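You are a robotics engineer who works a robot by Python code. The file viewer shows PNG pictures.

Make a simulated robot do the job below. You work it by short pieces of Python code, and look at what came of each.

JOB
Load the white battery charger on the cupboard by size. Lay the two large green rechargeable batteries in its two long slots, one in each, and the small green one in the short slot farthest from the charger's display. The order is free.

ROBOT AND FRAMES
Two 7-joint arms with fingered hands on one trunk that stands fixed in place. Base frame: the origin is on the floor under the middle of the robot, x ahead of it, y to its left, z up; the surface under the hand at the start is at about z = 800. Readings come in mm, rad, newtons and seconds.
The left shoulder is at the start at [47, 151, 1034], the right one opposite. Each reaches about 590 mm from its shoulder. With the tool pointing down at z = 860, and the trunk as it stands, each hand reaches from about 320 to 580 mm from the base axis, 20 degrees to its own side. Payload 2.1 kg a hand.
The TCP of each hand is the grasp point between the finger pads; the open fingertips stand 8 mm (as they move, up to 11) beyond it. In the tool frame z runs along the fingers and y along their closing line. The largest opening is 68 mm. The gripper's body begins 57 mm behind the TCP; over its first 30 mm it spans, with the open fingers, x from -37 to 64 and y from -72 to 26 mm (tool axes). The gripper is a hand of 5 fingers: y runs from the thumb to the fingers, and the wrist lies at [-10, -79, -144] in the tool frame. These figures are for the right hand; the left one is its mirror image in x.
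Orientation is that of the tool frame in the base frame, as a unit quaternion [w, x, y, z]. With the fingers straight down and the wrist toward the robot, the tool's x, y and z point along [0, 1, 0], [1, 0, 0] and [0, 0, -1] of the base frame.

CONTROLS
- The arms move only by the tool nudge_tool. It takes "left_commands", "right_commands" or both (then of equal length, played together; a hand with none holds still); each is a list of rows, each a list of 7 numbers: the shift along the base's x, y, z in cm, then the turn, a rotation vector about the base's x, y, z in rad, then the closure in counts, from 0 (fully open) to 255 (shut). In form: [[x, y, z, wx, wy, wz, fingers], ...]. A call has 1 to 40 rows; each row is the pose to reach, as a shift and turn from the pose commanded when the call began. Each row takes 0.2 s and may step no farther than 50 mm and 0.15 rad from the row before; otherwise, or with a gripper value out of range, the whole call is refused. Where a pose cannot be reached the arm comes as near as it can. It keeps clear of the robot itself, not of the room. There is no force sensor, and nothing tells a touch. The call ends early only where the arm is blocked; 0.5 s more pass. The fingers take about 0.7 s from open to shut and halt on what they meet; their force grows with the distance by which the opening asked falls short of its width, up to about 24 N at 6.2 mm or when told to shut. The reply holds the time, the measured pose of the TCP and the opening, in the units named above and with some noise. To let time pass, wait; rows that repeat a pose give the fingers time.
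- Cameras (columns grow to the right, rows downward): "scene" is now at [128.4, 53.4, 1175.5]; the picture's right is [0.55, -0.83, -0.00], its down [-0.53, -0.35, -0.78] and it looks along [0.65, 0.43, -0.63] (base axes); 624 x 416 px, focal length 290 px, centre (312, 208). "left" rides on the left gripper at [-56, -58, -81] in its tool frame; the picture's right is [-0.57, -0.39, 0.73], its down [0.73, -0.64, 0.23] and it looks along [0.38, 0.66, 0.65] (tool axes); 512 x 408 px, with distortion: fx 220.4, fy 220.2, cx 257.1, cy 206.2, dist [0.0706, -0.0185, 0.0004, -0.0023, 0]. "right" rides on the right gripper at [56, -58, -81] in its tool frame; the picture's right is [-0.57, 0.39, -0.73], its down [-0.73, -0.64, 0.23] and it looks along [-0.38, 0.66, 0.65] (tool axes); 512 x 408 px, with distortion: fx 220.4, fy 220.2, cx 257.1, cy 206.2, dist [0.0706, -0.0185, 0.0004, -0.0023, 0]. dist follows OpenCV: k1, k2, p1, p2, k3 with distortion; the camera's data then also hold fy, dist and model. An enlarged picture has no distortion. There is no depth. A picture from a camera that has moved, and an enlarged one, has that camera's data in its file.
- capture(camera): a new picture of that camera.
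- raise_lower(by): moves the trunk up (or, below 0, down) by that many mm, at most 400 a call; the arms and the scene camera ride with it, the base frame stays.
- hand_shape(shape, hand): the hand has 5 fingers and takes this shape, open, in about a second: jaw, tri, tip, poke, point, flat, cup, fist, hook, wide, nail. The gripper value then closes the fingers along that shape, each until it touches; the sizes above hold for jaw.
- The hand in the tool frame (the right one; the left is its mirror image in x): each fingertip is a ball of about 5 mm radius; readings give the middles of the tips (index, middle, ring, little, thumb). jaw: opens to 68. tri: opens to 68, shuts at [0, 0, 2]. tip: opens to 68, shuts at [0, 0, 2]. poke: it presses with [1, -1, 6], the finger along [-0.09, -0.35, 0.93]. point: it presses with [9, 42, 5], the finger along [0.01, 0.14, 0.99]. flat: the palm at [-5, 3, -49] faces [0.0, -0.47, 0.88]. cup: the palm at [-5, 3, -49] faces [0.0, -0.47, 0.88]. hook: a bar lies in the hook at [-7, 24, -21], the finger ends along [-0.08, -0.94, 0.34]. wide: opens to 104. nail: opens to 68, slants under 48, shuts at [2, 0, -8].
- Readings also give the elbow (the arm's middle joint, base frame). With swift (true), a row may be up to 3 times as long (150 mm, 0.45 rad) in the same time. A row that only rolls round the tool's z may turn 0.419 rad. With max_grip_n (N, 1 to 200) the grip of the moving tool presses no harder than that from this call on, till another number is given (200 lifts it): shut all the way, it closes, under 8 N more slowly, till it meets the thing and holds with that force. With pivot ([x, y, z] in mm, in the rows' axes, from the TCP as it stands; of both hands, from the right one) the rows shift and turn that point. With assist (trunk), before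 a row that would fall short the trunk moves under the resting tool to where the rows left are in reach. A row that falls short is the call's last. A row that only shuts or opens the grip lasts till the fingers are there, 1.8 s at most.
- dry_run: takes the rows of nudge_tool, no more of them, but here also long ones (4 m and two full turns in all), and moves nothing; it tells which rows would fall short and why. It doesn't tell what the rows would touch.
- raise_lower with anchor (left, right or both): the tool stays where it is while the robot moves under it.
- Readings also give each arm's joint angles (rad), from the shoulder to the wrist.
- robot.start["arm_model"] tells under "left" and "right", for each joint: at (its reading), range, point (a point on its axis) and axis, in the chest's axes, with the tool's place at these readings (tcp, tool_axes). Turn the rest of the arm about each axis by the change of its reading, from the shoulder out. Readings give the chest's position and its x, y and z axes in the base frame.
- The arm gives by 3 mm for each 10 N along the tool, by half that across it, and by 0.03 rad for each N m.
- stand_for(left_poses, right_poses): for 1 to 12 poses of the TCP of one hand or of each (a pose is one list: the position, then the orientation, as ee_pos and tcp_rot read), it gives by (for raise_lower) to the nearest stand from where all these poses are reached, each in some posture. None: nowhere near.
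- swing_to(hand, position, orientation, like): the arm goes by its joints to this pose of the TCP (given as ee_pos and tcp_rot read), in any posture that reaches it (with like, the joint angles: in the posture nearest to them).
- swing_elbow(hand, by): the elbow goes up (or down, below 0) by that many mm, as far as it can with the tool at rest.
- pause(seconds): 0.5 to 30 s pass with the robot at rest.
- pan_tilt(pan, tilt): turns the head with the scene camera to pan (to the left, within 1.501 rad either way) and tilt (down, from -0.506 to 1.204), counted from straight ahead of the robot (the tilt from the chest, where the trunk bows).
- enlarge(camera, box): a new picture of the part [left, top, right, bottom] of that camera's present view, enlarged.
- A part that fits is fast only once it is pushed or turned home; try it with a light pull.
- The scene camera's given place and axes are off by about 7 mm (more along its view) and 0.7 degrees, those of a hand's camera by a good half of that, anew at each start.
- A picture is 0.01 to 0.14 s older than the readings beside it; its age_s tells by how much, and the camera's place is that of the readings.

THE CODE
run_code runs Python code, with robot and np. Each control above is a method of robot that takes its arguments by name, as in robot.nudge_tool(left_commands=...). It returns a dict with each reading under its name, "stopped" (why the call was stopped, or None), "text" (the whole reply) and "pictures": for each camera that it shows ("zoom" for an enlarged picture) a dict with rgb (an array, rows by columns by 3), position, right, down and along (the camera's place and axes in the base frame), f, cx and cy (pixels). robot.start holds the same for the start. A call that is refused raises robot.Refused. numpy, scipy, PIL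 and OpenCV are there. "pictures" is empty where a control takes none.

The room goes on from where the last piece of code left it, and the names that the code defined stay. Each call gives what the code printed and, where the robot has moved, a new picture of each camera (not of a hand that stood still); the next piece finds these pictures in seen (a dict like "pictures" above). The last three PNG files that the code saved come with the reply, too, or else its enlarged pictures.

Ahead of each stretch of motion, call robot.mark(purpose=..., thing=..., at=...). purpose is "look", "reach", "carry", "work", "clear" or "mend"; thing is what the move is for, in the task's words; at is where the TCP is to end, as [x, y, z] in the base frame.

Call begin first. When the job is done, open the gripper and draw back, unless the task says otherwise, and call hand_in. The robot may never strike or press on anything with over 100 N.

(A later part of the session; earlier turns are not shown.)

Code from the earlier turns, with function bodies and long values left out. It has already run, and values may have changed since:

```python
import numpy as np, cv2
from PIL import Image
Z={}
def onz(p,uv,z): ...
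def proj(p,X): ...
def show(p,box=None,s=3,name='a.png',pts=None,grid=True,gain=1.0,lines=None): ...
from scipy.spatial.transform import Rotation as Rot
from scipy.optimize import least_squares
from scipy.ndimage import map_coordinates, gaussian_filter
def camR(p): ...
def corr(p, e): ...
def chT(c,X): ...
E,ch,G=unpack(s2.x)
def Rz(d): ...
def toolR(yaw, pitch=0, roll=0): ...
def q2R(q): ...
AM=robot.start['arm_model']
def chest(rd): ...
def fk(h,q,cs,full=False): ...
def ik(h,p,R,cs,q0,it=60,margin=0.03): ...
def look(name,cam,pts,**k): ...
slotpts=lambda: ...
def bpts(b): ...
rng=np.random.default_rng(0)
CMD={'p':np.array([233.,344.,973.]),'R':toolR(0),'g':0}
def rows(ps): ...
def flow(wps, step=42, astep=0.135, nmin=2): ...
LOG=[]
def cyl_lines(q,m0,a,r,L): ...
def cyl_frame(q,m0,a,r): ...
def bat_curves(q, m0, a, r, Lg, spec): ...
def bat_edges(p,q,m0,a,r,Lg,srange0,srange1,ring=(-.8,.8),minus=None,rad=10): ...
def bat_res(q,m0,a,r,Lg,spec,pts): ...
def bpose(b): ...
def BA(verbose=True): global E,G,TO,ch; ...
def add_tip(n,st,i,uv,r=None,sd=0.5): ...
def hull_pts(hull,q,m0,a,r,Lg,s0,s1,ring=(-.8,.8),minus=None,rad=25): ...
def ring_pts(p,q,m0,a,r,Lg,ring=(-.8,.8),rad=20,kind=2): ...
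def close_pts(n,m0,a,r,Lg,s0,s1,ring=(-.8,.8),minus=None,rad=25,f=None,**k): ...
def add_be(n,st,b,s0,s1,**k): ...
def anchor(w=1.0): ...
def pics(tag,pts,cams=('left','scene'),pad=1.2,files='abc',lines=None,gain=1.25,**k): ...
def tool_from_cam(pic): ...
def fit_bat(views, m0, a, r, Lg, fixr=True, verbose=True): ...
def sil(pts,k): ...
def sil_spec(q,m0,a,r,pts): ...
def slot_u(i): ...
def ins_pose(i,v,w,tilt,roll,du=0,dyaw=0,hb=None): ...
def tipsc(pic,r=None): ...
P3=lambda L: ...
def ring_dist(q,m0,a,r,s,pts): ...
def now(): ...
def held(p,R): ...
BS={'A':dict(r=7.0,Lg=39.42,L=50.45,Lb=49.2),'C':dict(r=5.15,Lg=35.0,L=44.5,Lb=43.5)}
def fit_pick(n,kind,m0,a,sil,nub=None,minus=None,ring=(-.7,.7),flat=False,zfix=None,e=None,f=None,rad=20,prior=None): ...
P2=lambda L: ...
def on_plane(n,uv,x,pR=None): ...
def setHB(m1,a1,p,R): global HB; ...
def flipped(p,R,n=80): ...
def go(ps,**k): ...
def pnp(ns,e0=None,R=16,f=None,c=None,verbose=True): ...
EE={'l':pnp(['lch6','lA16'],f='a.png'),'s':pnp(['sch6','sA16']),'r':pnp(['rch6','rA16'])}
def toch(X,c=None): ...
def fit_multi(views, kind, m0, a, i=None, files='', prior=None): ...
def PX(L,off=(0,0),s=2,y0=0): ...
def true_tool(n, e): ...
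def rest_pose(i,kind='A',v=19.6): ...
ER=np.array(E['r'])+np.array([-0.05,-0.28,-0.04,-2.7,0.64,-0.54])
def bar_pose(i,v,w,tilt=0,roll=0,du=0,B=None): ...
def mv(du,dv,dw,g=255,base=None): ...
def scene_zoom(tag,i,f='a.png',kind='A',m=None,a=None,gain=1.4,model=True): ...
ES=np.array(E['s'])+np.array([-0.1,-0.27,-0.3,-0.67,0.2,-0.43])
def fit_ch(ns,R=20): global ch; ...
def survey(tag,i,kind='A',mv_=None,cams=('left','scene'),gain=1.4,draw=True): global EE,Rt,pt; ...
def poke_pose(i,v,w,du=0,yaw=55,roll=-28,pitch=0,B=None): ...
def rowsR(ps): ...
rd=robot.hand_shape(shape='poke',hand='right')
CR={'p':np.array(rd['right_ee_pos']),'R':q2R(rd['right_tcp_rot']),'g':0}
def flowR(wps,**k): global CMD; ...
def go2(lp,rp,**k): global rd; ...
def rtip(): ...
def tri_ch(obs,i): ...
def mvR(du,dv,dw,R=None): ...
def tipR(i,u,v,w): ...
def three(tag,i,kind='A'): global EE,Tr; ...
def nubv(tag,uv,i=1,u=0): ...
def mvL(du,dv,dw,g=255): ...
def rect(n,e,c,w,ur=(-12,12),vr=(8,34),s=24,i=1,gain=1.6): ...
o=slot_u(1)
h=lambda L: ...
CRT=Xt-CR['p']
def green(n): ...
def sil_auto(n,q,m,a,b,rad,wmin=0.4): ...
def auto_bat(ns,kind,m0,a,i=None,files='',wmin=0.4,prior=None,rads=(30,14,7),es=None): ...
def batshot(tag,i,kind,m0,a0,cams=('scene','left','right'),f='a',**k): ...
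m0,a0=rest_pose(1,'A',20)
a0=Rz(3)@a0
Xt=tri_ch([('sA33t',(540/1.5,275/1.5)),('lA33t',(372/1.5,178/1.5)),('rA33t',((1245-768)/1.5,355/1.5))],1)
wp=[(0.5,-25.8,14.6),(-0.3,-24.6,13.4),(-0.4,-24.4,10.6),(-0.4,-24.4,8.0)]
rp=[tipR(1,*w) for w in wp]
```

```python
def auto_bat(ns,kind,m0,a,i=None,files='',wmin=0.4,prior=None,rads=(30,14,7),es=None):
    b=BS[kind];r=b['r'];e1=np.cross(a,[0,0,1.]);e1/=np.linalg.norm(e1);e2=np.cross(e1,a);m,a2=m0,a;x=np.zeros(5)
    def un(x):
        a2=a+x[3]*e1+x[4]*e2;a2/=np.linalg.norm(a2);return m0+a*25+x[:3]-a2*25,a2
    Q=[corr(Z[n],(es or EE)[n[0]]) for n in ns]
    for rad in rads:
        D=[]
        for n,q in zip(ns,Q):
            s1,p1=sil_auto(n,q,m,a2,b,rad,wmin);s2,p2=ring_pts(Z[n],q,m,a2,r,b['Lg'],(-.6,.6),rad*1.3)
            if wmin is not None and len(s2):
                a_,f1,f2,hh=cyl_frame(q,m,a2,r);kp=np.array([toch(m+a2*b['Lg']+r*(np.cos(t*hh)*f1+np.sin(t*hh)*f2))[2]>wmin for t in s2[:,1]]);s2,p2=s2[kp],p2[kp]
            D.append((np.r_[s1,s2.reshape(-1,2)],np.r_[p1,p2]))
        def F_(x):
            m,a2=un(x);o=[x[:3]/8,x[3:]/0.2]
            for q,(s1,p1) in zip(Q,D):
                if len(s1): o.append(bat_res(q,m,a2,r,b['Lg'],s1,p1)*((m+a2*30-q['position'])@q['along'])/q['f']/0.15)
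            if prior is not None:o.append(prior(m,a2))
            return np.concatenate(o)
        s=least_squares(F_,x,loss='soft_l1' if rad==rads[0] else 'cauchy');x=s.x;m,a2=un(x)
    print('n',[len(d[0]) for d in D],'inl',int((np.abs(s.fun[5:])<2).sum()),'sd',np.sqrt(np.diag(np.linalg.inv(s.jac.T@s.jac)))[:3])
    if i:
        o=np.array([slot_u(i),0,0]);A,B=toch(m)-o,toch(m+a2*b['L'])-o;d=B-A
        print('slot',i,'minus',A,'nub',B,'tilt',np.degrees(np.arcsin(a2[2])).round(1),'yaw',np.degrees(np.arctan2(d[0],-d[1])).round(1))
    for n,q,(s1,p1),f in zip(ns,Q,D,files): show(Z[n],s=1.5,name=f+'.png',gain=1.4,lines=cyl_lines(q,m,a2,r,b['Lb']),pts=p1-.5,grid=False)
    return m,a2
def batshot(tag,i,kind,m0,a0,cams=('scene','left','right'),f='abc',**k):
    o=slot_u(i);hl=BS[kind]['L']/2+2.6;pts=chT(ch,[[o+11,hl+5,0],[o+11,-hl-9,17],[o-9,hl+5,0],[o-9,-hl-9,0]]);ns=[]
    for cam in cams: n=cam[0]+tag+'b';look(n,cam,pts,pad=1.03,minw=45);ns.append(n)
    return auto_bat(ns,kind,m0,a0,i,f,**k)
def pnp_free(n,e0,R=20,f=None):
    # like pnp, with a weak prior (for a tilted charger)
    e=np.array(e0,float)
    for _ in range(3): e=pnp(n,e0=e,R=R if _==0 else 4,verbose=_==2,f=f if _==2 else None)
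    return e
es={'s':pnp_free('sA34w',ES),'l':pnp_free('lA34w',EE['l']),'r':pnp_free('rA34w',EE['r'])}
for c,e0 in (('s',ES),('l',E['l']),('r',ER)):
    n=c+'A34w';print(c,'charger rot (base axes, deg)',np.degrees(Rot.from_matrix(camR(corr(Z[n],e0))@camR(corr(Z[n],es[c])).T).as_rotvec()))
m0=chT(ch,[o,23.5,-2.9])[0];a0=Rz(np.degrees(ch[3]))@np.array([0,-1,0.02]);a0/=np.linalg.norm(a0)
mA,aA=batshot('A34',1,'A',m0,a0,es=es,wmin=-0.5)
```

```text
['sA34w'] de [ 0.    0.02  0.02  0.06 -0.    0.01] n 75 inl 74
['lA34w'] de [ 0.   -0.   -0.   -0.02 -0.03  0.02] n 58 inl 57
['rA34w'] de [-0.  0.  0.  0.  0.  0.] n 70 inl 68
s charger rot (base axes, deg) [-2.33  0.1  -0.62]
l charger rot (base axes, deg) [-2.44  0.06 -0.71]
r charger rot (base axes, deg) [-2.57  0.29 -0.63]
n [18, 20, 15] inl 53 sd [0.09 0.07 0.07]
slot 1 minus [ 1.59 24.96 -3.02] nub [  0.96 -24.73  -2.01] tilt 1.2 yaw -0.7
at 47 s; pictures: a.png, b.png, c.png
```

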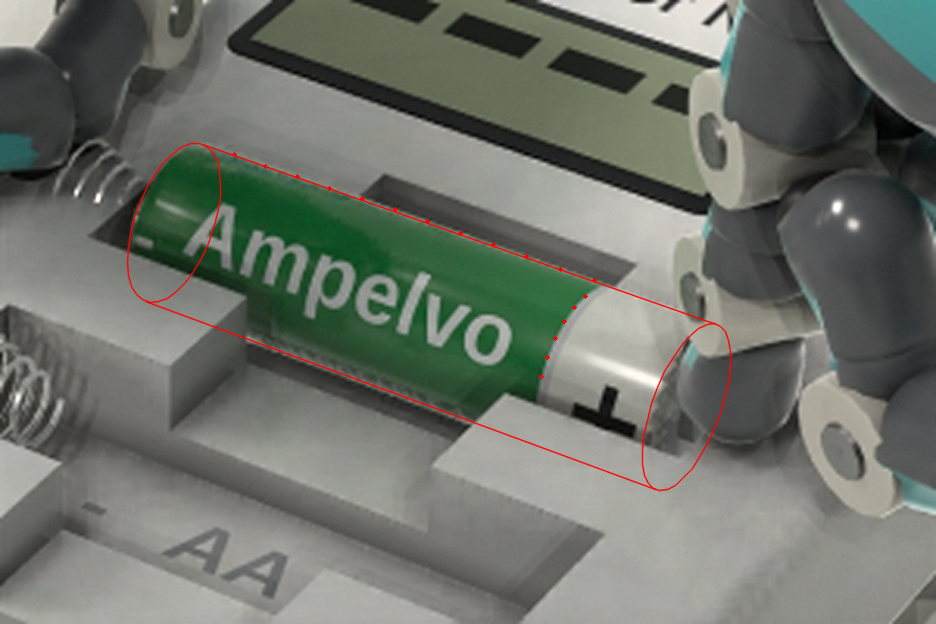

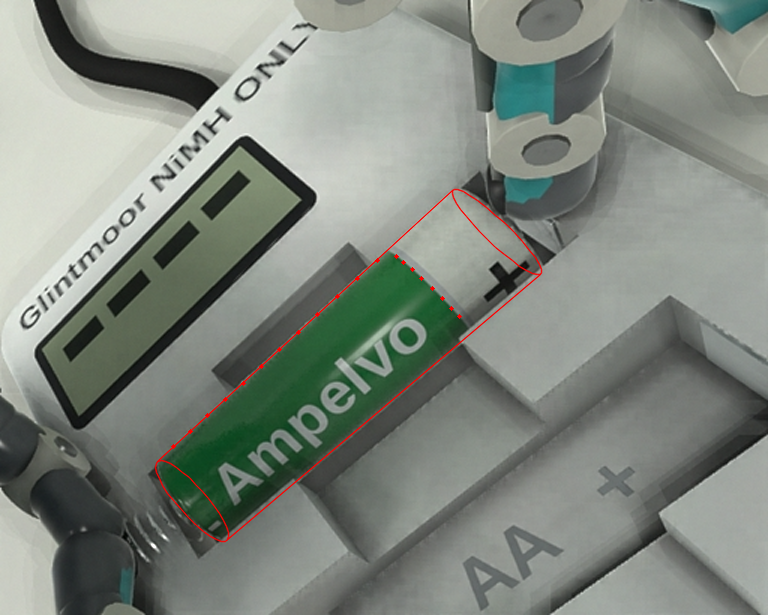

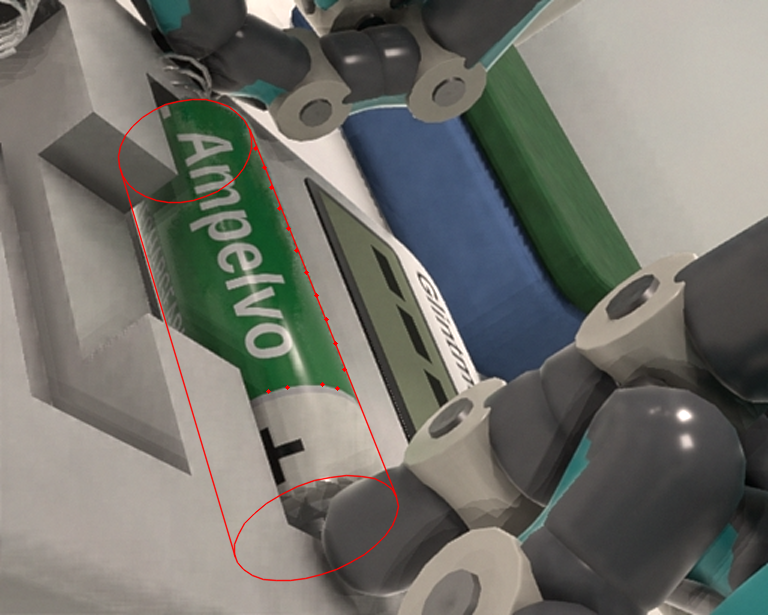

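```python
ch=np.array([437.95,207.84,823.9,np.radians(-2.25)])
wp=[(-0.6,-26.5,6.7),(-1.0,-29.2,5.4),(-1.2,-33.0,5.6)]
rp=[tipR(1,*w) for w in wp]
robot.mark(purpose='work',thing='large green battery in the long slot by the display',at=list(map(float,rp[-1][0])))
go2(None,rp)
def reg(tag,i,R=16,cams='lr'):
    o=slot_u(i);look('s'+tag+'w','scene',slotpts(),pad=1.15);fit_ch(['s'+tag+'w'],R=25)
    if 'l' in cams: look('l'+tag+'w','left',chT(ch,[[o+20,28,0],[o+20,-28,0],[o-50,28,0],[o-50,-28,0]]) if i<3 else slotpts(),pad=1.05);EE['l']=pnp('l'+tag+'w',e0=E['l'],R=30)
    if 'r' in cams: look('r'+tag+'w','right',slotpts(),pad=1.05);EE['r']=pnp('r'+tag+'w',e0=ER,R=30)
reg('A35',1)
m0=chT(ch,[o+1,22.8,-2.9])[0]
mA,aA=batshot('A35',1,'A',m0,a0,wmin=-0.5)
```

```text
stopped None t 48.4 rows 3
right [463.4, 170.6, 829.9] err [-1.1  -3.06  1.47] rot [-0.66  0.4   1.86] open 0.3 tips [1.0, 5.1, 3.4] [4.6, -2.2, -27.5] q [2.005, -0.091, -2.142, 1.084, -2.417, -0.047, -1.785] elbow [272.1, -111.2, 974.0]
charger [437.97 207.91] -2.24 moved [0.02 0.07] 0.01 inl 77 78
['lA35w'] de [ 2.11 -0.23 -1.14 -4.53 -1.64  2.65] n 56 inl 56
['rA35w'] de [-1.14 -1.41  0.2   5.14  3.14  2.35] n 70 inl 69
n [19, 21, 17] inl 57 sd [0.09 0.06 0.07]
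slot 1 minus [ 1.37 22.76 -2.78] nub [  3.57 -26.83  -0.17] tilt 3.0 yaw 2.5
at 48 s; pictures: scene, right, a.png, b.png, c.png
```

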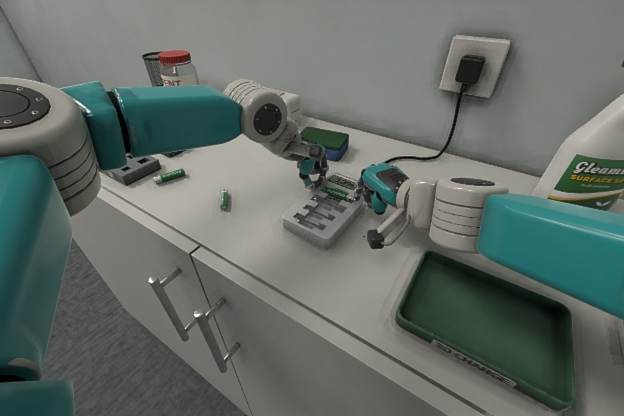

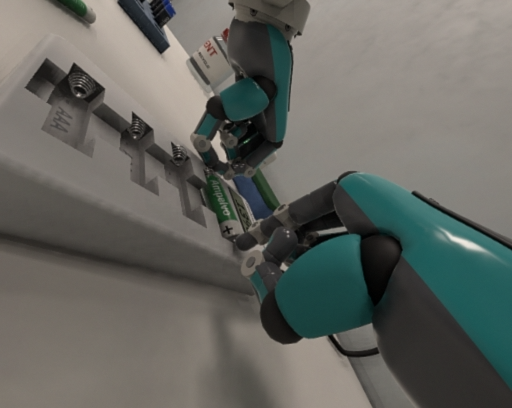

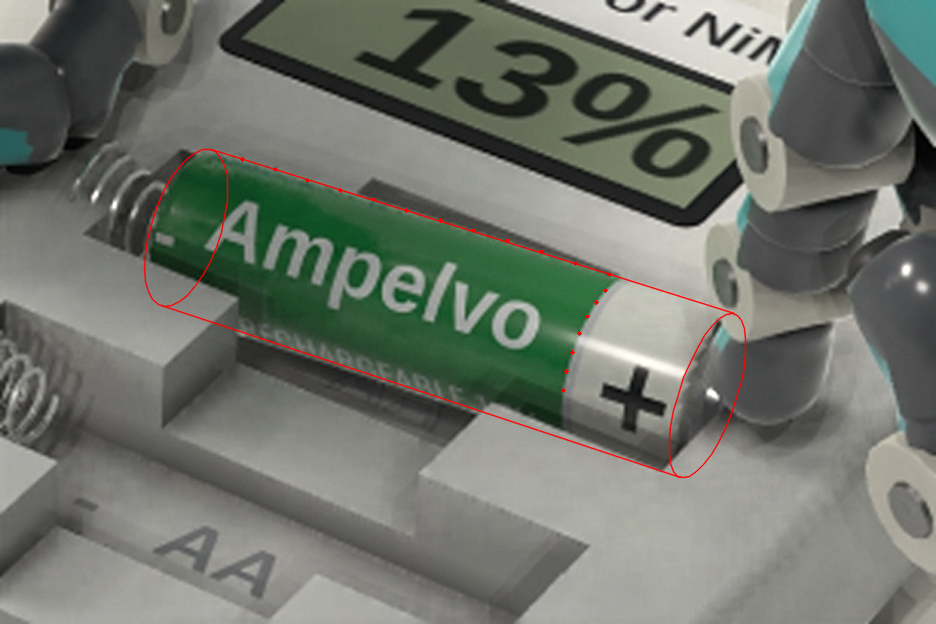

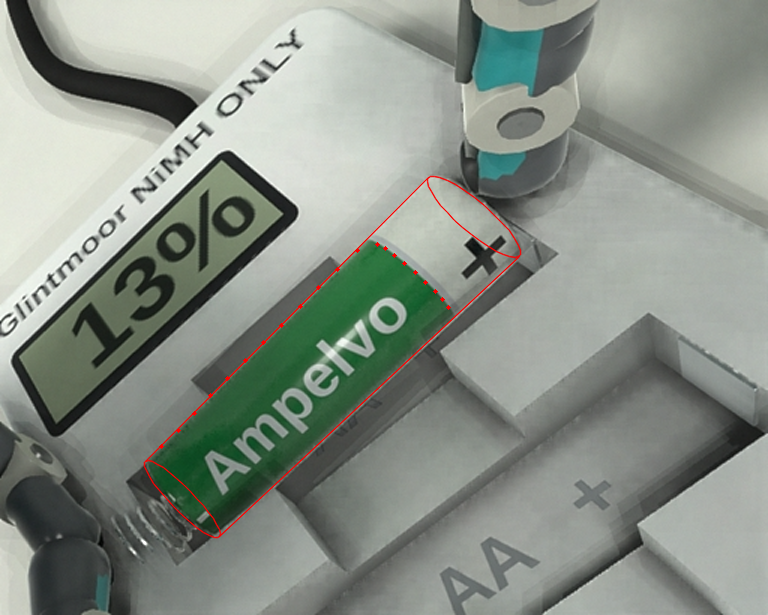

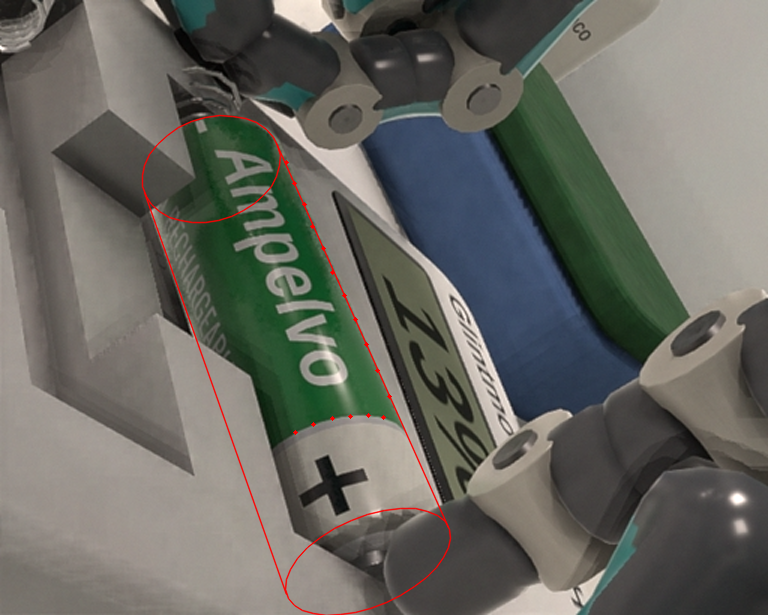

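```python
wp=[(-1.2,-34.5,9.5),(1.5,-31,14.8),(3.8,-22.5,14.8),(3.6,-21,11.0),(1.8,-21,8.0),(1.0,-21,6.2)]
rp=[tipR(1,*w) for w in wp]
robot.mark(purpose='work',thing='large green battery in the long slot by the display',at=list(map(float,rp[-1][0])))
go2(None,rp)
reg('A36',1)
mA,aA=batshot('A36',1,'A',m0,a0,wmin=-0.5)
```

```text
stopped None t 50.1 rows 6
right [466.2, 182.7, 831.6] err [-1.   -2.94  2.57] rot [ 1.73 -0.24  1.51] open 0.3 tips [0.5, 0.9, 2.4] [4.6, -2.2, -27.5] q [2.016, -0.182, -2.215, 0.969, -2.382, -0.105, -1.73] elbow [268.7, -93.2, 973.5]
charger [437.99 207.54] -2.3 moved [ 0.02 -0.37] -0.06 inl 77 78
['lA36w'] de [ 2.   -0.29 -1.17 -3.17 -0.39  1.59] n 60 inl 59
['rA36w'] de [ 1.07 -1.5  -0.14  2.72  2.52  0.31] n 71 inl 71
n [18, 18, 16] inl 50 sd [0.1  0.08 0.08]
slot 1 minus [ 1.33 22.74 -2.72] nub [  1.29 -26.96  -2.61] tilt 0.1 yaw -0.0
at 50 s; pictures: scene, right, a.png, b.png, c.png
```

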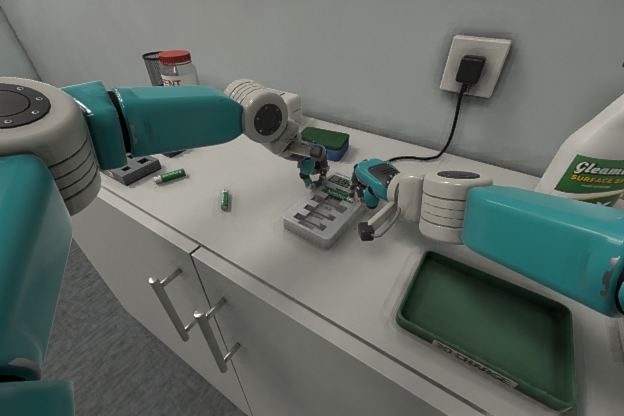

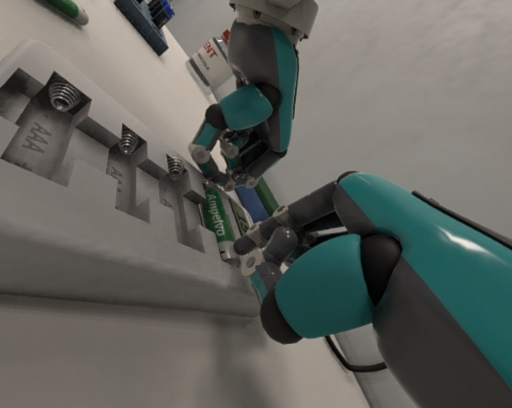

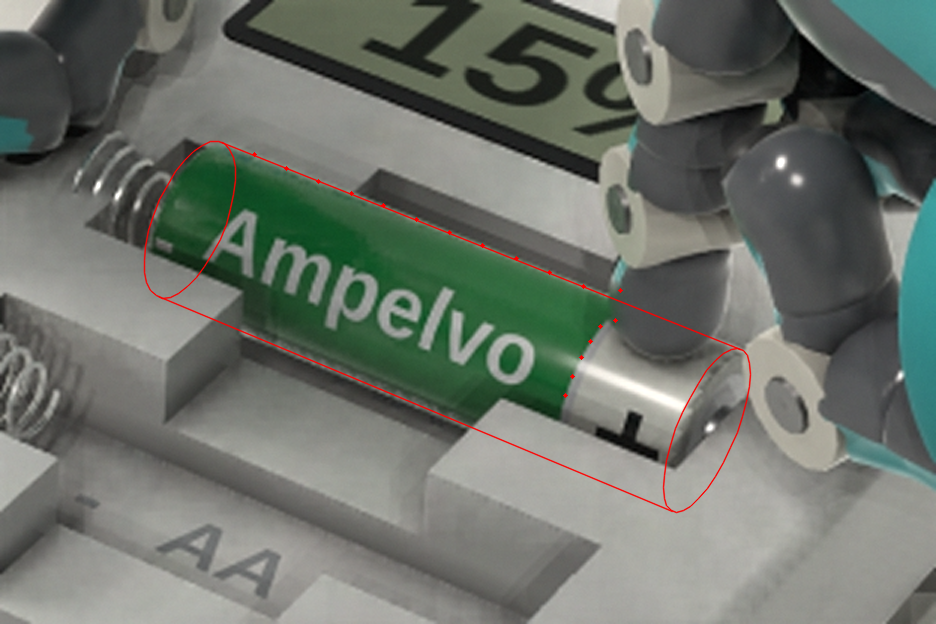

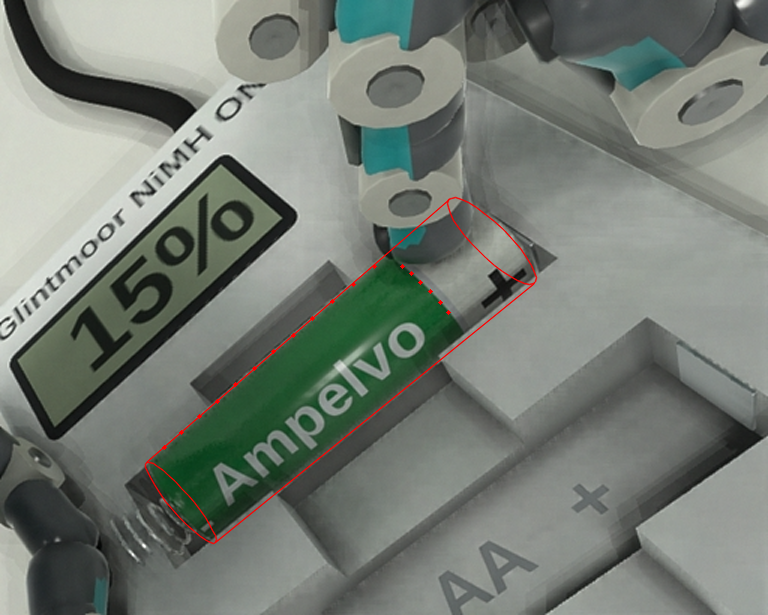

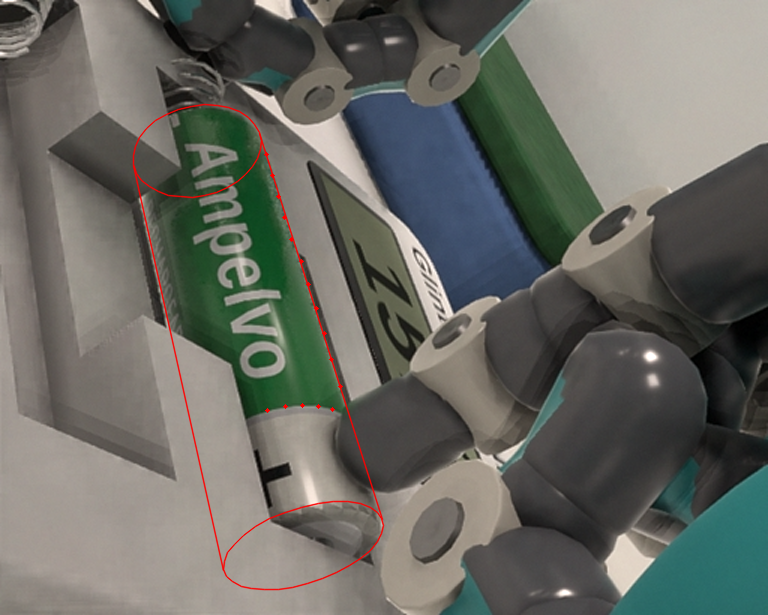

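```python
cs=chest(rd);print(cs)
lo=np.array(AM['left']['range'])[:,0];hi=np.array(AM['left']['range'])[:,1]
def sols(p,R,n=40,cs_=None,h='left'):
    out=[];lo=np.array(AM[h]['range'])[:,0];hi=np.array(AM[h]['range'])[:,1]
    for _ in range(n):
        q,e=ik(h,np.array(p,float)-np.array([3,2,-3]),R,cs_ or cs,rng.uniform(lo,hi),margin=0.0,it=40)
        if e<0.5: out.append(q)
    return out
def marg(q): return np.min(np.r_[q-lo,hi-q])
pB=np.array([369,483.6,797.5])
import time;t0=time.time()
for yaw in (68.4,-111.6):
  for roll in (-15,0,15):
    S=sols(pB,toolR(yaw,0,roll),30)
    print('pick',yaw,roll,len(S),(lambda q:(q.round(2),marg(q).round(2)))(max(S,key=marg)) if S else '')
Rc=Rz(np.degrees(ch[3]))
for tilt in (14,8):
  for roll in (0,10,20,30):
    R=Rc@Rot.from_rotvec([-np.radians(tilt),0,0]).as_matrix()@toolR(180,0,roll)
    p=chT(ch,[0,-5,5])[0]-R@np.array([-2,-2.4,-11])
    S=sols(p,R,30)
    print('place',tilt,roll,len(S),(lambda q:(q.round(2),marg(q).round(2)))(max(S,key=marg)) if S else '')
print(time.time()-t0)
```

```text
(array([ 45.1,   2.1, 936.1]), array([[ 0.98,  0.  ,  0.19],
       [-0.  ,  1.  ,  0.  ],
       [-0.19, -0.  ,  0.98]]))
pick 68.4 -15 18 (array([-0.37,  1.95,  0.13,  1.5 , -2.21,  1.02, -1.46]), np.float64(0.62))
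pick 68.4 0 22 (array([ 1.57,  0.22,  1.27,  1.22, -1.15, -1.19, -0.19]), np.float64(0.62))
pick 68.4 15 19 (array([ 1.82,  1.16, -1.51,  0.73, -1.91,  1.39, -2.37]), np.float64(0.62))
pick -111.6 -15 0 
pick -111.6 0 0 
pick -111.6 15 0 
place 14 0 0 
place 14 10 0 
place 14 20 12 (array([ 2.02,  0.5 , -2.01,  0.72, -0.91,  1.81,  0.12]), np.float64(0.19))
place 14 30 19 (array([ 2.14,  0.67, -2.07,  1.09, -0.92,  1.54,  0.26]), np.float64(0.47))
place 8 0 0 
place 8 10 0 
place 8 20 12 (array([ 2.1 ,  0.45, -2.2 ,  0.77, -0.84,  1.75,  0.15]), np.float64(0.25))
place 8 30 21 (array([ 2.1 ,  0.66, -1.97,  1.12, -1.08,  1.59,  0.35]), np.float64(0.41))
21.33084225654602
at 50 s; pictures: none, as the robot has not moved
```

```python
def sols_b(p,R,n=14):
    out=[]
    for _ in range(n):
        q0=np.array([rng.uniform(-1.1,0),rng.uniform(1.9,2.5),rng.uniform(-0.5,1.8),1.0,rng.uniform(1,2.8),rng.uniform(-1.9,-0.8),rng.uniform(2.3,3)])
        q,e=ik('left',np.array(p,float)-np.array([3,2,-3]),R,cs,q0,margin=0.0,it=40)
        if e<0.5 and q[0]<0.6 and q[5]<0 and q[6]>0: out.append(q)
    return out
for lean in (0,14,30,45):
  for roll in (10,20,30):
    R=Rc@Rot.from_rotvec([-np.radians(lean),0,0]).as_matrix()@toolR(180,0,roll)
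    p=chT(ch,[0,-5,5])[0]-R@np.array([-2,-2.4,-11])
    S=sols_b(p,R)
    print('place',lean,roll,len(S),(lambda q:(q.round(2),marg(q).round(2),fk('left',q,cs,True)[2][3].round()))(max(S,key=marg)) if S else '')
def dry(wps,hand='left',full=False):
    ps=[(np.array(w[0],float),w[1],w[2]) for w in wps]
    t=robot.dry_run(**{hand+'_commands':(rows if hand=='left' else rowsR)(ps)})['text'];print(t);return t
```

```text
place 0 10 0 
place 0 20 0 
place 0 30 0 
place 14 10 0 
place 14 20 0 
place 14 30 0 
place 30 10 0 
place 30 20 0 
place 30 30 0 
place 45 10 0 
place 45 20 0 
place 45 30 14 (array([-1.09,  2.45,  0.89,  0.8 ,  2.85, -1.61,  2.98]), np.float64(0.02), array([239., 275., 971.]))
at 50 s; pictures: none, as the robot has not moved
```

```python
for r in LOG:
    try: print(round(r['time'],1),np.round(r['left_ee_pos'],1),'op',r['left_opening'],r['left_fingertips'][0],r['left_fingertips'][4],np.degrees(Rot.from_matrix(q2R(r['left_tcp_rot'])@toolR(0).T).as_rotvec()).round(1))
    except Exception as e: print(e)
print(rd['left_fingertips'])
```

```text
4.9 [499.5 332.5 842.9] op 22.8 [0.1, 16.3, 3.1] [0.2, -17.0, 2.0] [ -1.2  -9.8 -14. ]
7.2 [506.4 327.6 813. ] op 7.5 [-0.5, 8.0, 3.2] [-0.2, -10.0, 1.7] [ -1.4 -10.  -14.5]
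8.9 [502.1 327.2 825.1] op 5.0 [-2.4, 3.2, 1.8] [-0.5, -5.3, 0.5] [ -1.4 -10.  -14.5]
10.2 [505.3 327.5 809.4] op 23.8 [-0.1, 16.2, 3.1] [0.0, -17.4, 1.8] [ -0.6  -4.  -15.4]
11.5 [505.4 327.5 809.4] op 10.0 [-0.1, 8.7, 3.0] [-0.4, -9.9, 2.0] [ -0.6  -4.  -15.4]
12.4 [502.5 328.  821.3] op 9.3 [-2.0, 2.8, 1.2] [-1.2, -3.9, 0.2] [ -0.6  -4.  -15.4]
15.4 [501.8 329.7 816.8] op 27.2 [-1.0, 16.9, -7.3] [-0.4, -19.8, -7.2] [ -0.6  -4.  -16.5]
16.5 [503.4 329.3 796.9] op 23.6 [-0.6, 15.9, -8.1] [-1.4, -17.6, -8.4] [ -0.1  -0.7 -16.7]
17.7 [503.6 329.4 796.7] op 11.4 [-2.0, 6.9, -7.8] [-0.8, -15.4, -8.8] [ -0.1  -0.9 -16.5]
18.8 [504.1 331.7 808.1] op 8.5 [-1.9, 6.4, -6.7] [-0.8, -12.2, -7.9] [ -0.1  -0.7 -16.6]
21.1 [476.7 209.5 834.6] op 8.5 [-1.9, 6.4, -6.7] [-0.5, -11.8, -8.4] [-10.9 -12.4  -2.1]
23.6 [469.1 181.5 832.4] op 7.7 [-1.8, 6.0, -8.9] [-1.2, -13.0, -7.8] [-12.9 -14.7   1.5]
24.5 [469.3 184.9 820.7] op 7.7 [-1.8, 6.0, -8.9] [-1.2, -13.0, -7.8] [-12.8 -14.2   3.4]
26.2 [470.7 183.7 819. ] op 20.1 [-0.9, 13.6, -7.2] [-1.0, -15.5, -8.6] [-12.8 -14.2   3.4]
29.0 [465.4 155.1 831.2] op 0.1 [-3.0, 1.6, -7.2] [-0.7, -4.6, -7.3] [ 7.6 -0.2 -2.2]
30.0 [466.1 161.8 835.5] op 0.1 [-3.0, 1.6, -7.2] [-0.7, -4.6, -7.3] [ 7.6 -0.2 -2.2]
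30.9 [466.8 157.2 829. ] op 0.1 [-3.0, 1.6, -7.2] [-0.7, -4.6, -7.3] [ 7.6 -0.2 -2.2]
31.9 [468.  164.8 828.6] op 0.1 [-3.0, 1.6, -7.2] [-0.7, -4.6, -7.3] [ 7.6 -0.2 -2.2]
37.4 [467.7 229.7 821. ] op 0.1 [-2.5, 1.1, -8.0] [-0.7, -4.6, -7.3] [-11.9   0.2  -0.8]
38.3 [467.7 229.7 820.9] op 0.1 [-2.5, 1.1, -8.0] [-0.7, -4.6, -7.3] [-11.8   0.1  -0.8]
39.4 [468.9 229.5 820.2] op 0.1 [-2.5, 1.1, -8.0] [-0.7, -4.6, -7.3] [-11.9   0.2  -0.8]
40.3 [469.  232.1 820.7] op 0.1 [-2.5, 1.1, -8.0] [-0.7, -4.6, -7.3] [-11.8   0.1  -0.8]
41.2 [468.5 232.3 820. ] op 0.1 [-2.5, 1.1, -8.0] [-0.7, -4.6, -7.3] [-11.9  -0.1  -0.6]
42.1 [468.5 231.3 819.2] op 0.1 [-2.5, 1.1, -8.0] [-0.7, -4.6, -7.3] [-11.9  -0.1  -0.6]
44.4 [468.7 247.  818.6] op 0.1 [-2.5, 1.1, -8.0] [-0.9, -4.5, -9.1] [-12.1  -0.2  -0.9]
45.9 [468.7 246.8 818.5] op 0.1 [-2.5, 1.1, -8.0] [-0.9, -4.5, -9.1] [-12.1  -0.2  -0.9]
47.3 [468.7 246.7 818.5] op 0.1 [-2.5, 1.1, -8.0] [-0.9, -4.5, -9.1] [-11.9  -0.2  -0.9]
48.4 [470.6 244.8 819.3] op 0.1 [-2.5, 1.1, -8.0] [-0.9, -4.5, -9.1] [-12.1  -0.2  -0.9]
50.1 [470.6 244.6 819.3] op 0.1 [-2.5, 1.1, -8.0] [-0.9, -4.5, -9.1] [-12.1  -0.2  -0.9]
[[-2.5, 1.1, -8.0], [6.8, -0.1, -39.4], [17.4, -2.2, -42.9], [23.5, -3.6, -47.3], [-0.9, -4.5, -9.1]]
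at 50 s; pictures: none, as the robot has not moved
```

```python
look('sC0','scene',bpts('C'),pad=1.5,minw=45);show(Z['sC0'],s=1.5,name='a.png',gain=1.3,lines=cyl_lines(corr(Z['sC0'],ES),*bpose('C')[:2],5.1,43.3))
o4=slot_u(4)
look('s4s','scene',chT(ch,[[o4+9,28,0],[o4+9,-28,0],[o4-14,28,0],[o4-14,-28,0]]),pad=1.05,minw=45)
look('r4s','right',chT(ch,[[o4+9,28,0],[o4+9,5,-8],[o4-9,28,0],[o4-9,5,-8]]),pad=1.1,minw=45)
look('l4s','left',chT(ch,[[o4+32,28,0],[o4+32,5,-8],[o4+12,28,0],[o4+12,5,-8]]),pad=1.1,minw=45)
show(Z['s4s'],s=2,name='b.png',gain=1.4);show(Z['l4s'],s=2,name='c.png',gain=1.4)
```

```text
at 50 s; pictures: a.png, b.png, c.png
```

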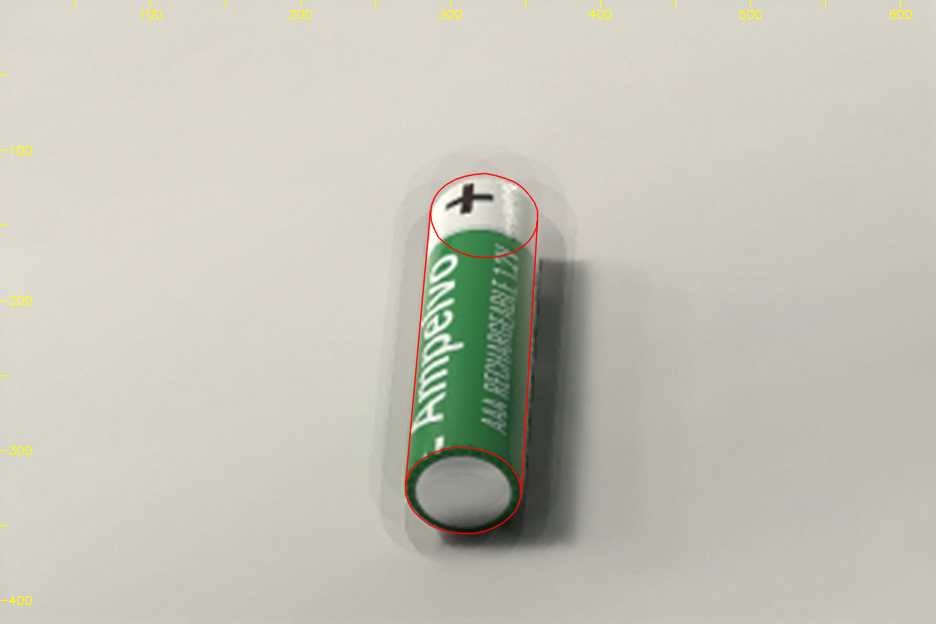

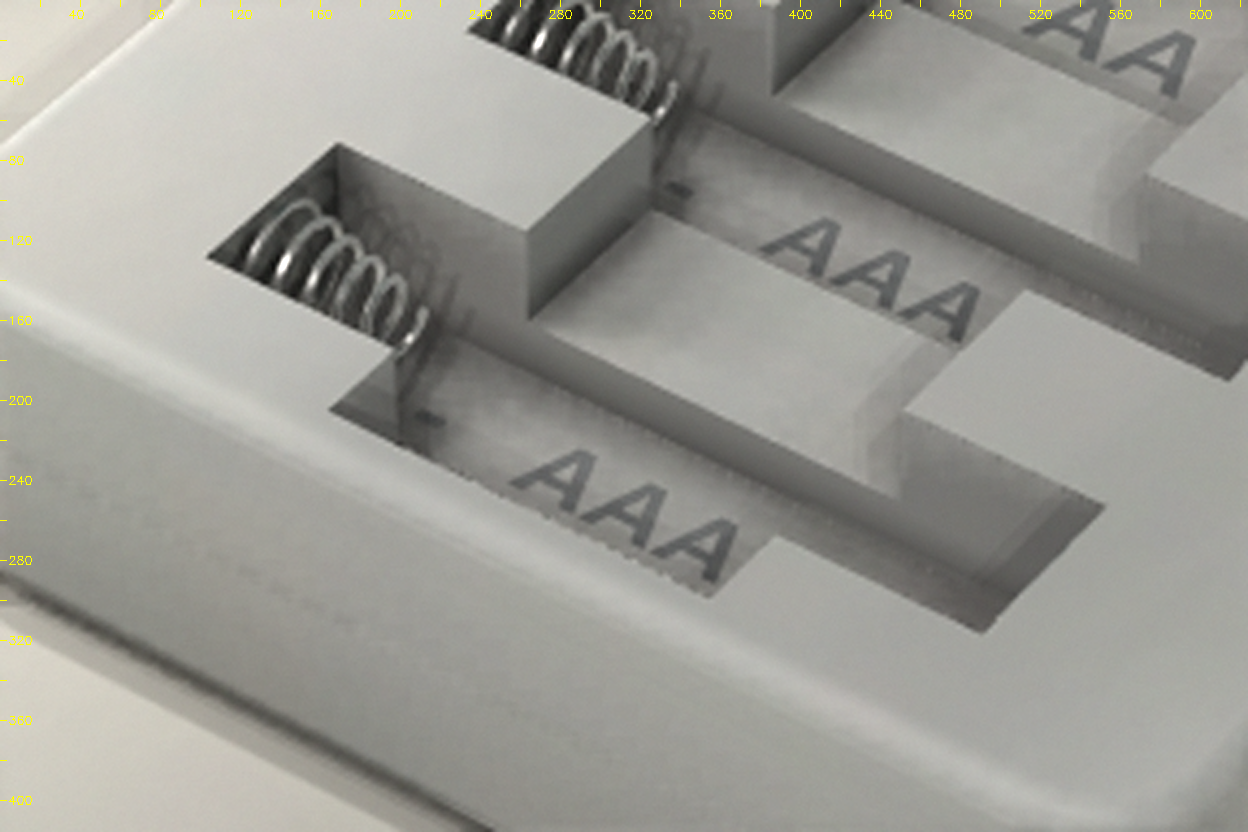

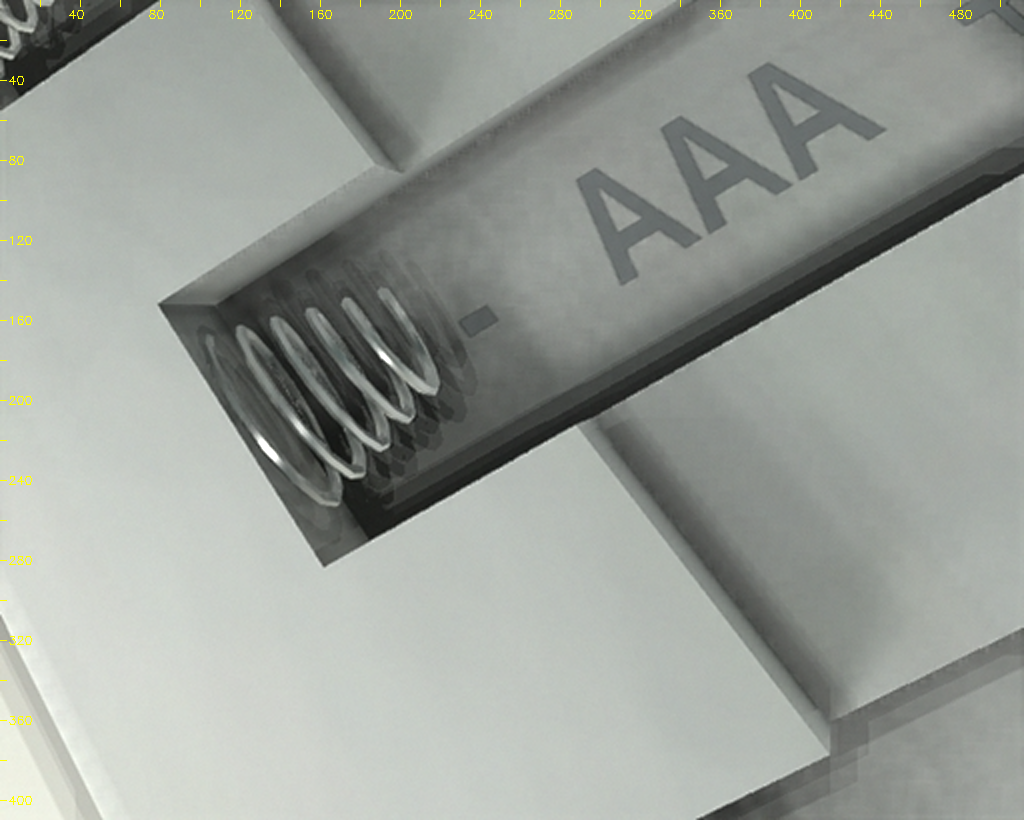

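```python
q=corr(Z['l4s'],EE['l'])
for uv in ((385,290),(437,390)): print('spring tip',toch(onz(q,np.array(uv)/2,ch[2]-4.65))-[slot_u(3),0,0])
BS['C']=dict(r=5.07,L=43.9,Lg=34.4,Lb=42.9);print(BS)
mC,aC=bpose('C')[:2];mC=mC.copy();yC=np.degrees(np.arctan2(aC[1],aC[0]))+90;print(mC,aC,yC)
def pick_pose(m,a,s,z,yaw,off=(-1.2,-0.9)):
    R=toolR(yaw);P=m+a*s;P=np.r_[P[:2],z];return P-R@np.array([off[0],off[1],0]),R
pC,RC_=pick_pose(mC,aC,20,815,yC)
dry([(CMD['p']+[0,0,20],CMD['R'],255),(pC+[20,-30,30],toolR(70),200),(pC,RC_,172),(pC-[0,0,18],RC_,172),(pC+[0,0,25],RC_,255),(chT(ch,[o4,30,30])[0],toolR(50),255),(chT(ch,[o4,-5,-4])[0],Rot.from_rotvec([-.27,0,0]).as_matrix()@toolR(-2,0,17),255),bar_pose(4,34,1,12)+(255,)])
for yaw,roll in ((60,-32),(70,-32),(80,-32),(88,-32),(80,-20),(80,-42)):
    print(yaw,roll,end=' ')
    W=[(CR['p']+[0,-10,20],CR['R'],0)]+[poke_pose(4,v,w,0,yaw,roll)+(0,) for v,w in ((-75,30),(-36,14),(-20,5))]
    dry(W,'right')
    q_,e_=ik('right',W[-1][0],W[-1][1],cs,rd['right_joint angles']);print('    ',q_.round(2),round(e_,1))
```

```text
spring tip [ 1.97 15.81 -4.65]
spring tip [-2.23 16.6  -4.65]
{'A': {'r': 6.9, 'Lg': 38.85, 'L': 49.7, 'Lb': 48.5}, 'C': {'r': 5.07, 'L': 43.9, 'Lg': 34.4, 'Lb': 42.9}}
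[361.36 344.77 806.72] [0.73 0.69 0.  ] 133.3596129554559
every row is in reach
left fingertips at the last pose, as now bent (base frame): [[395.0, 242.0, 826.0], [393.0, 257.0, 854.0], [393.0, 268.0, 856.0], [392.0, 276.0, 859.0], [389.0, 244.0, 827.0]]
60 -32 every row is in reach
right fingertips at the last pose, as now bent (base frame): [[387.0, 186.0, 829.0], [383.0, 164.0, 855.0], [389.0, 156.0, 860.0], [395.0, 149.0, 863.0], [375.0, 172.0, 852.0]]
     [ 1.83  0.06 -1.76  1.54 -2.59  0.45 -1.93] 0.0
70 -32 every row is in reach
right fingertips at the last pose, as now bent (base frame): [[387.0, 186.0, 829.0], [387.0, 164.0, 855.0], [395.0, 156.0, 860.0], [401.0, 151.0, 863.0], [378.0, 170.0, 852.0]]
     [ 1.96  0.03 -1.95  1.43 -2.46  0.1  -1.94] 0.0
80 -32 every row is in reach
right fingertips at the last pose, as now bent (base frame): [[388.0, 185.0, 829.0], [391.0, 164.0, 855.0], [400.0, 158.0, 860.0], [407.0, 154.0, 863.0], [382.0, 168.0, 852.0]]
     [ 2.05 -0.05 -2.13  1.26 -2.47 -0.26 -1.85] 0.0
88 -32 every row is in reach
right fingertips at the last pose, as now bent (base frame): [[388.0, 185.0, 829.0], [394.0, 164.0, 855.0], [404.0, 160.0, 860.0], [412.0, 157.0, 863.0], [384.0, 167.0, 852.0]]
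     [ 2.04 -0.13 -2.23  1.08 -2.52 -0.53 -1.78] 0.0
80 -20 every row is in reach
right fingertips at the last pose, as now bent (base frame): [[388.0, 185.0, 830.0], [392.0, 169.0, 859.0], [401.0, 165.0, 865.0], [409.0, 161.0, 868.0], [383.0, 173.0, 856.0]]
     [ 2.28 -0.3  -2.47  1.13 -2.36 -0.46 -1.57] 0.1
80 -42 every row is in reach
right fingertips at the last pose, as now bent (base frame): [[388.0, 186.0, 829.0], [390.0, 160.0, 851.0], [399.0, 153.0, 855.0], [407.0, 148.0, 857.0], [381.0, 165.0, 849.0]]
     [ 1.81  0.07 -1.89  1.31 -2.55 -0.2  -2.07] 0.2
at 50 s; pictures: scene
```

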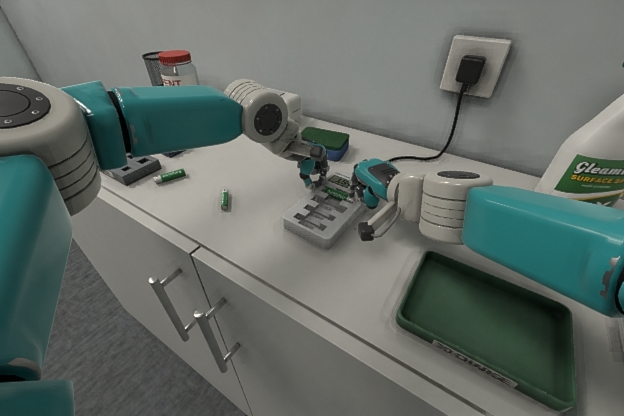

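```python
YR=87.7;RR_=-32
lp=[(CMD['p']+[0,0,9],CMD['R'],255)]
sv=dict(CMD);CMD.update(p=lp[0][0])
lp+=flow([(np.array([455,268,842.]),toolR(22),240),(pC+[22,-24,24],toolR(85),200),(pC,RC_,174)],astep=0.142);CMD.update(sv)
rp=[(CR['p']+[0,0,9],CR['R'],0)]
sv=dict(CR);CR.update(p=rp[0][0])
pw=poke_pose(4,-66,28,0,YR,RR_)
rp+=flowR([(sv['p']+[-12,-26,22],toolR(66,0,-32),0),pw+(0,)],step=14,astep=0.06);CR.update(sv)
print(len(lp),len(rp))
robot.mark(purpose='reach',thing='small green battery',at=list(map(float,pC-[0,0,17.5])))
go2(lp,rp)
look('lC1','left',bpts('C'),pad=1.25);look('sC1','scene',np.r_[bpts('C'),[pC+[25,-25,25],pC+[-25,25,25]]],pad=1.2)
show(Z['lC1'],s=2,name='a.png',gain=1.3,lines=cyl_lines(corr(Z['lC1'],E['l']),mC,aC,5.07,42.9));show(Z['sC1'],s=2,name='b.png',gain=1.3,lines=cyl_lines(corr(Z['sC1'],ES),mC,aC,5.07,42.9))
```

```text
19 10
stopped None t 54.5 rows 19
left [375.8, 358.2, 815.8] err [ 1.39 -0.14  0.8 ] rot [-2.95  7.43  7.59] open 21.0 tips [-1.2, 14.3, -7.4] [-0.3, -15.6, -8.2] q [-0.843, 2.409, 0.599, 1.096, 1.789, -1.773, 2.421] elbow [216.8, 286.8, 1004.6]
right [386.8, 137.3, 854.7] err [-1.6  -2.28  2.05] rot [ 0.91  3.32 -0.51] open 0.3 tips [2.2, 1.1, 2.1] [4.6, -2.2, -27.5] q [2.133, 0.15, -2.128, 1.4, -2.7, -0.45, -1.709] elbow [268.7, -162.0, 1000.7]
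at 54 s; pictures: scene, right, left, a.png, b.png
```

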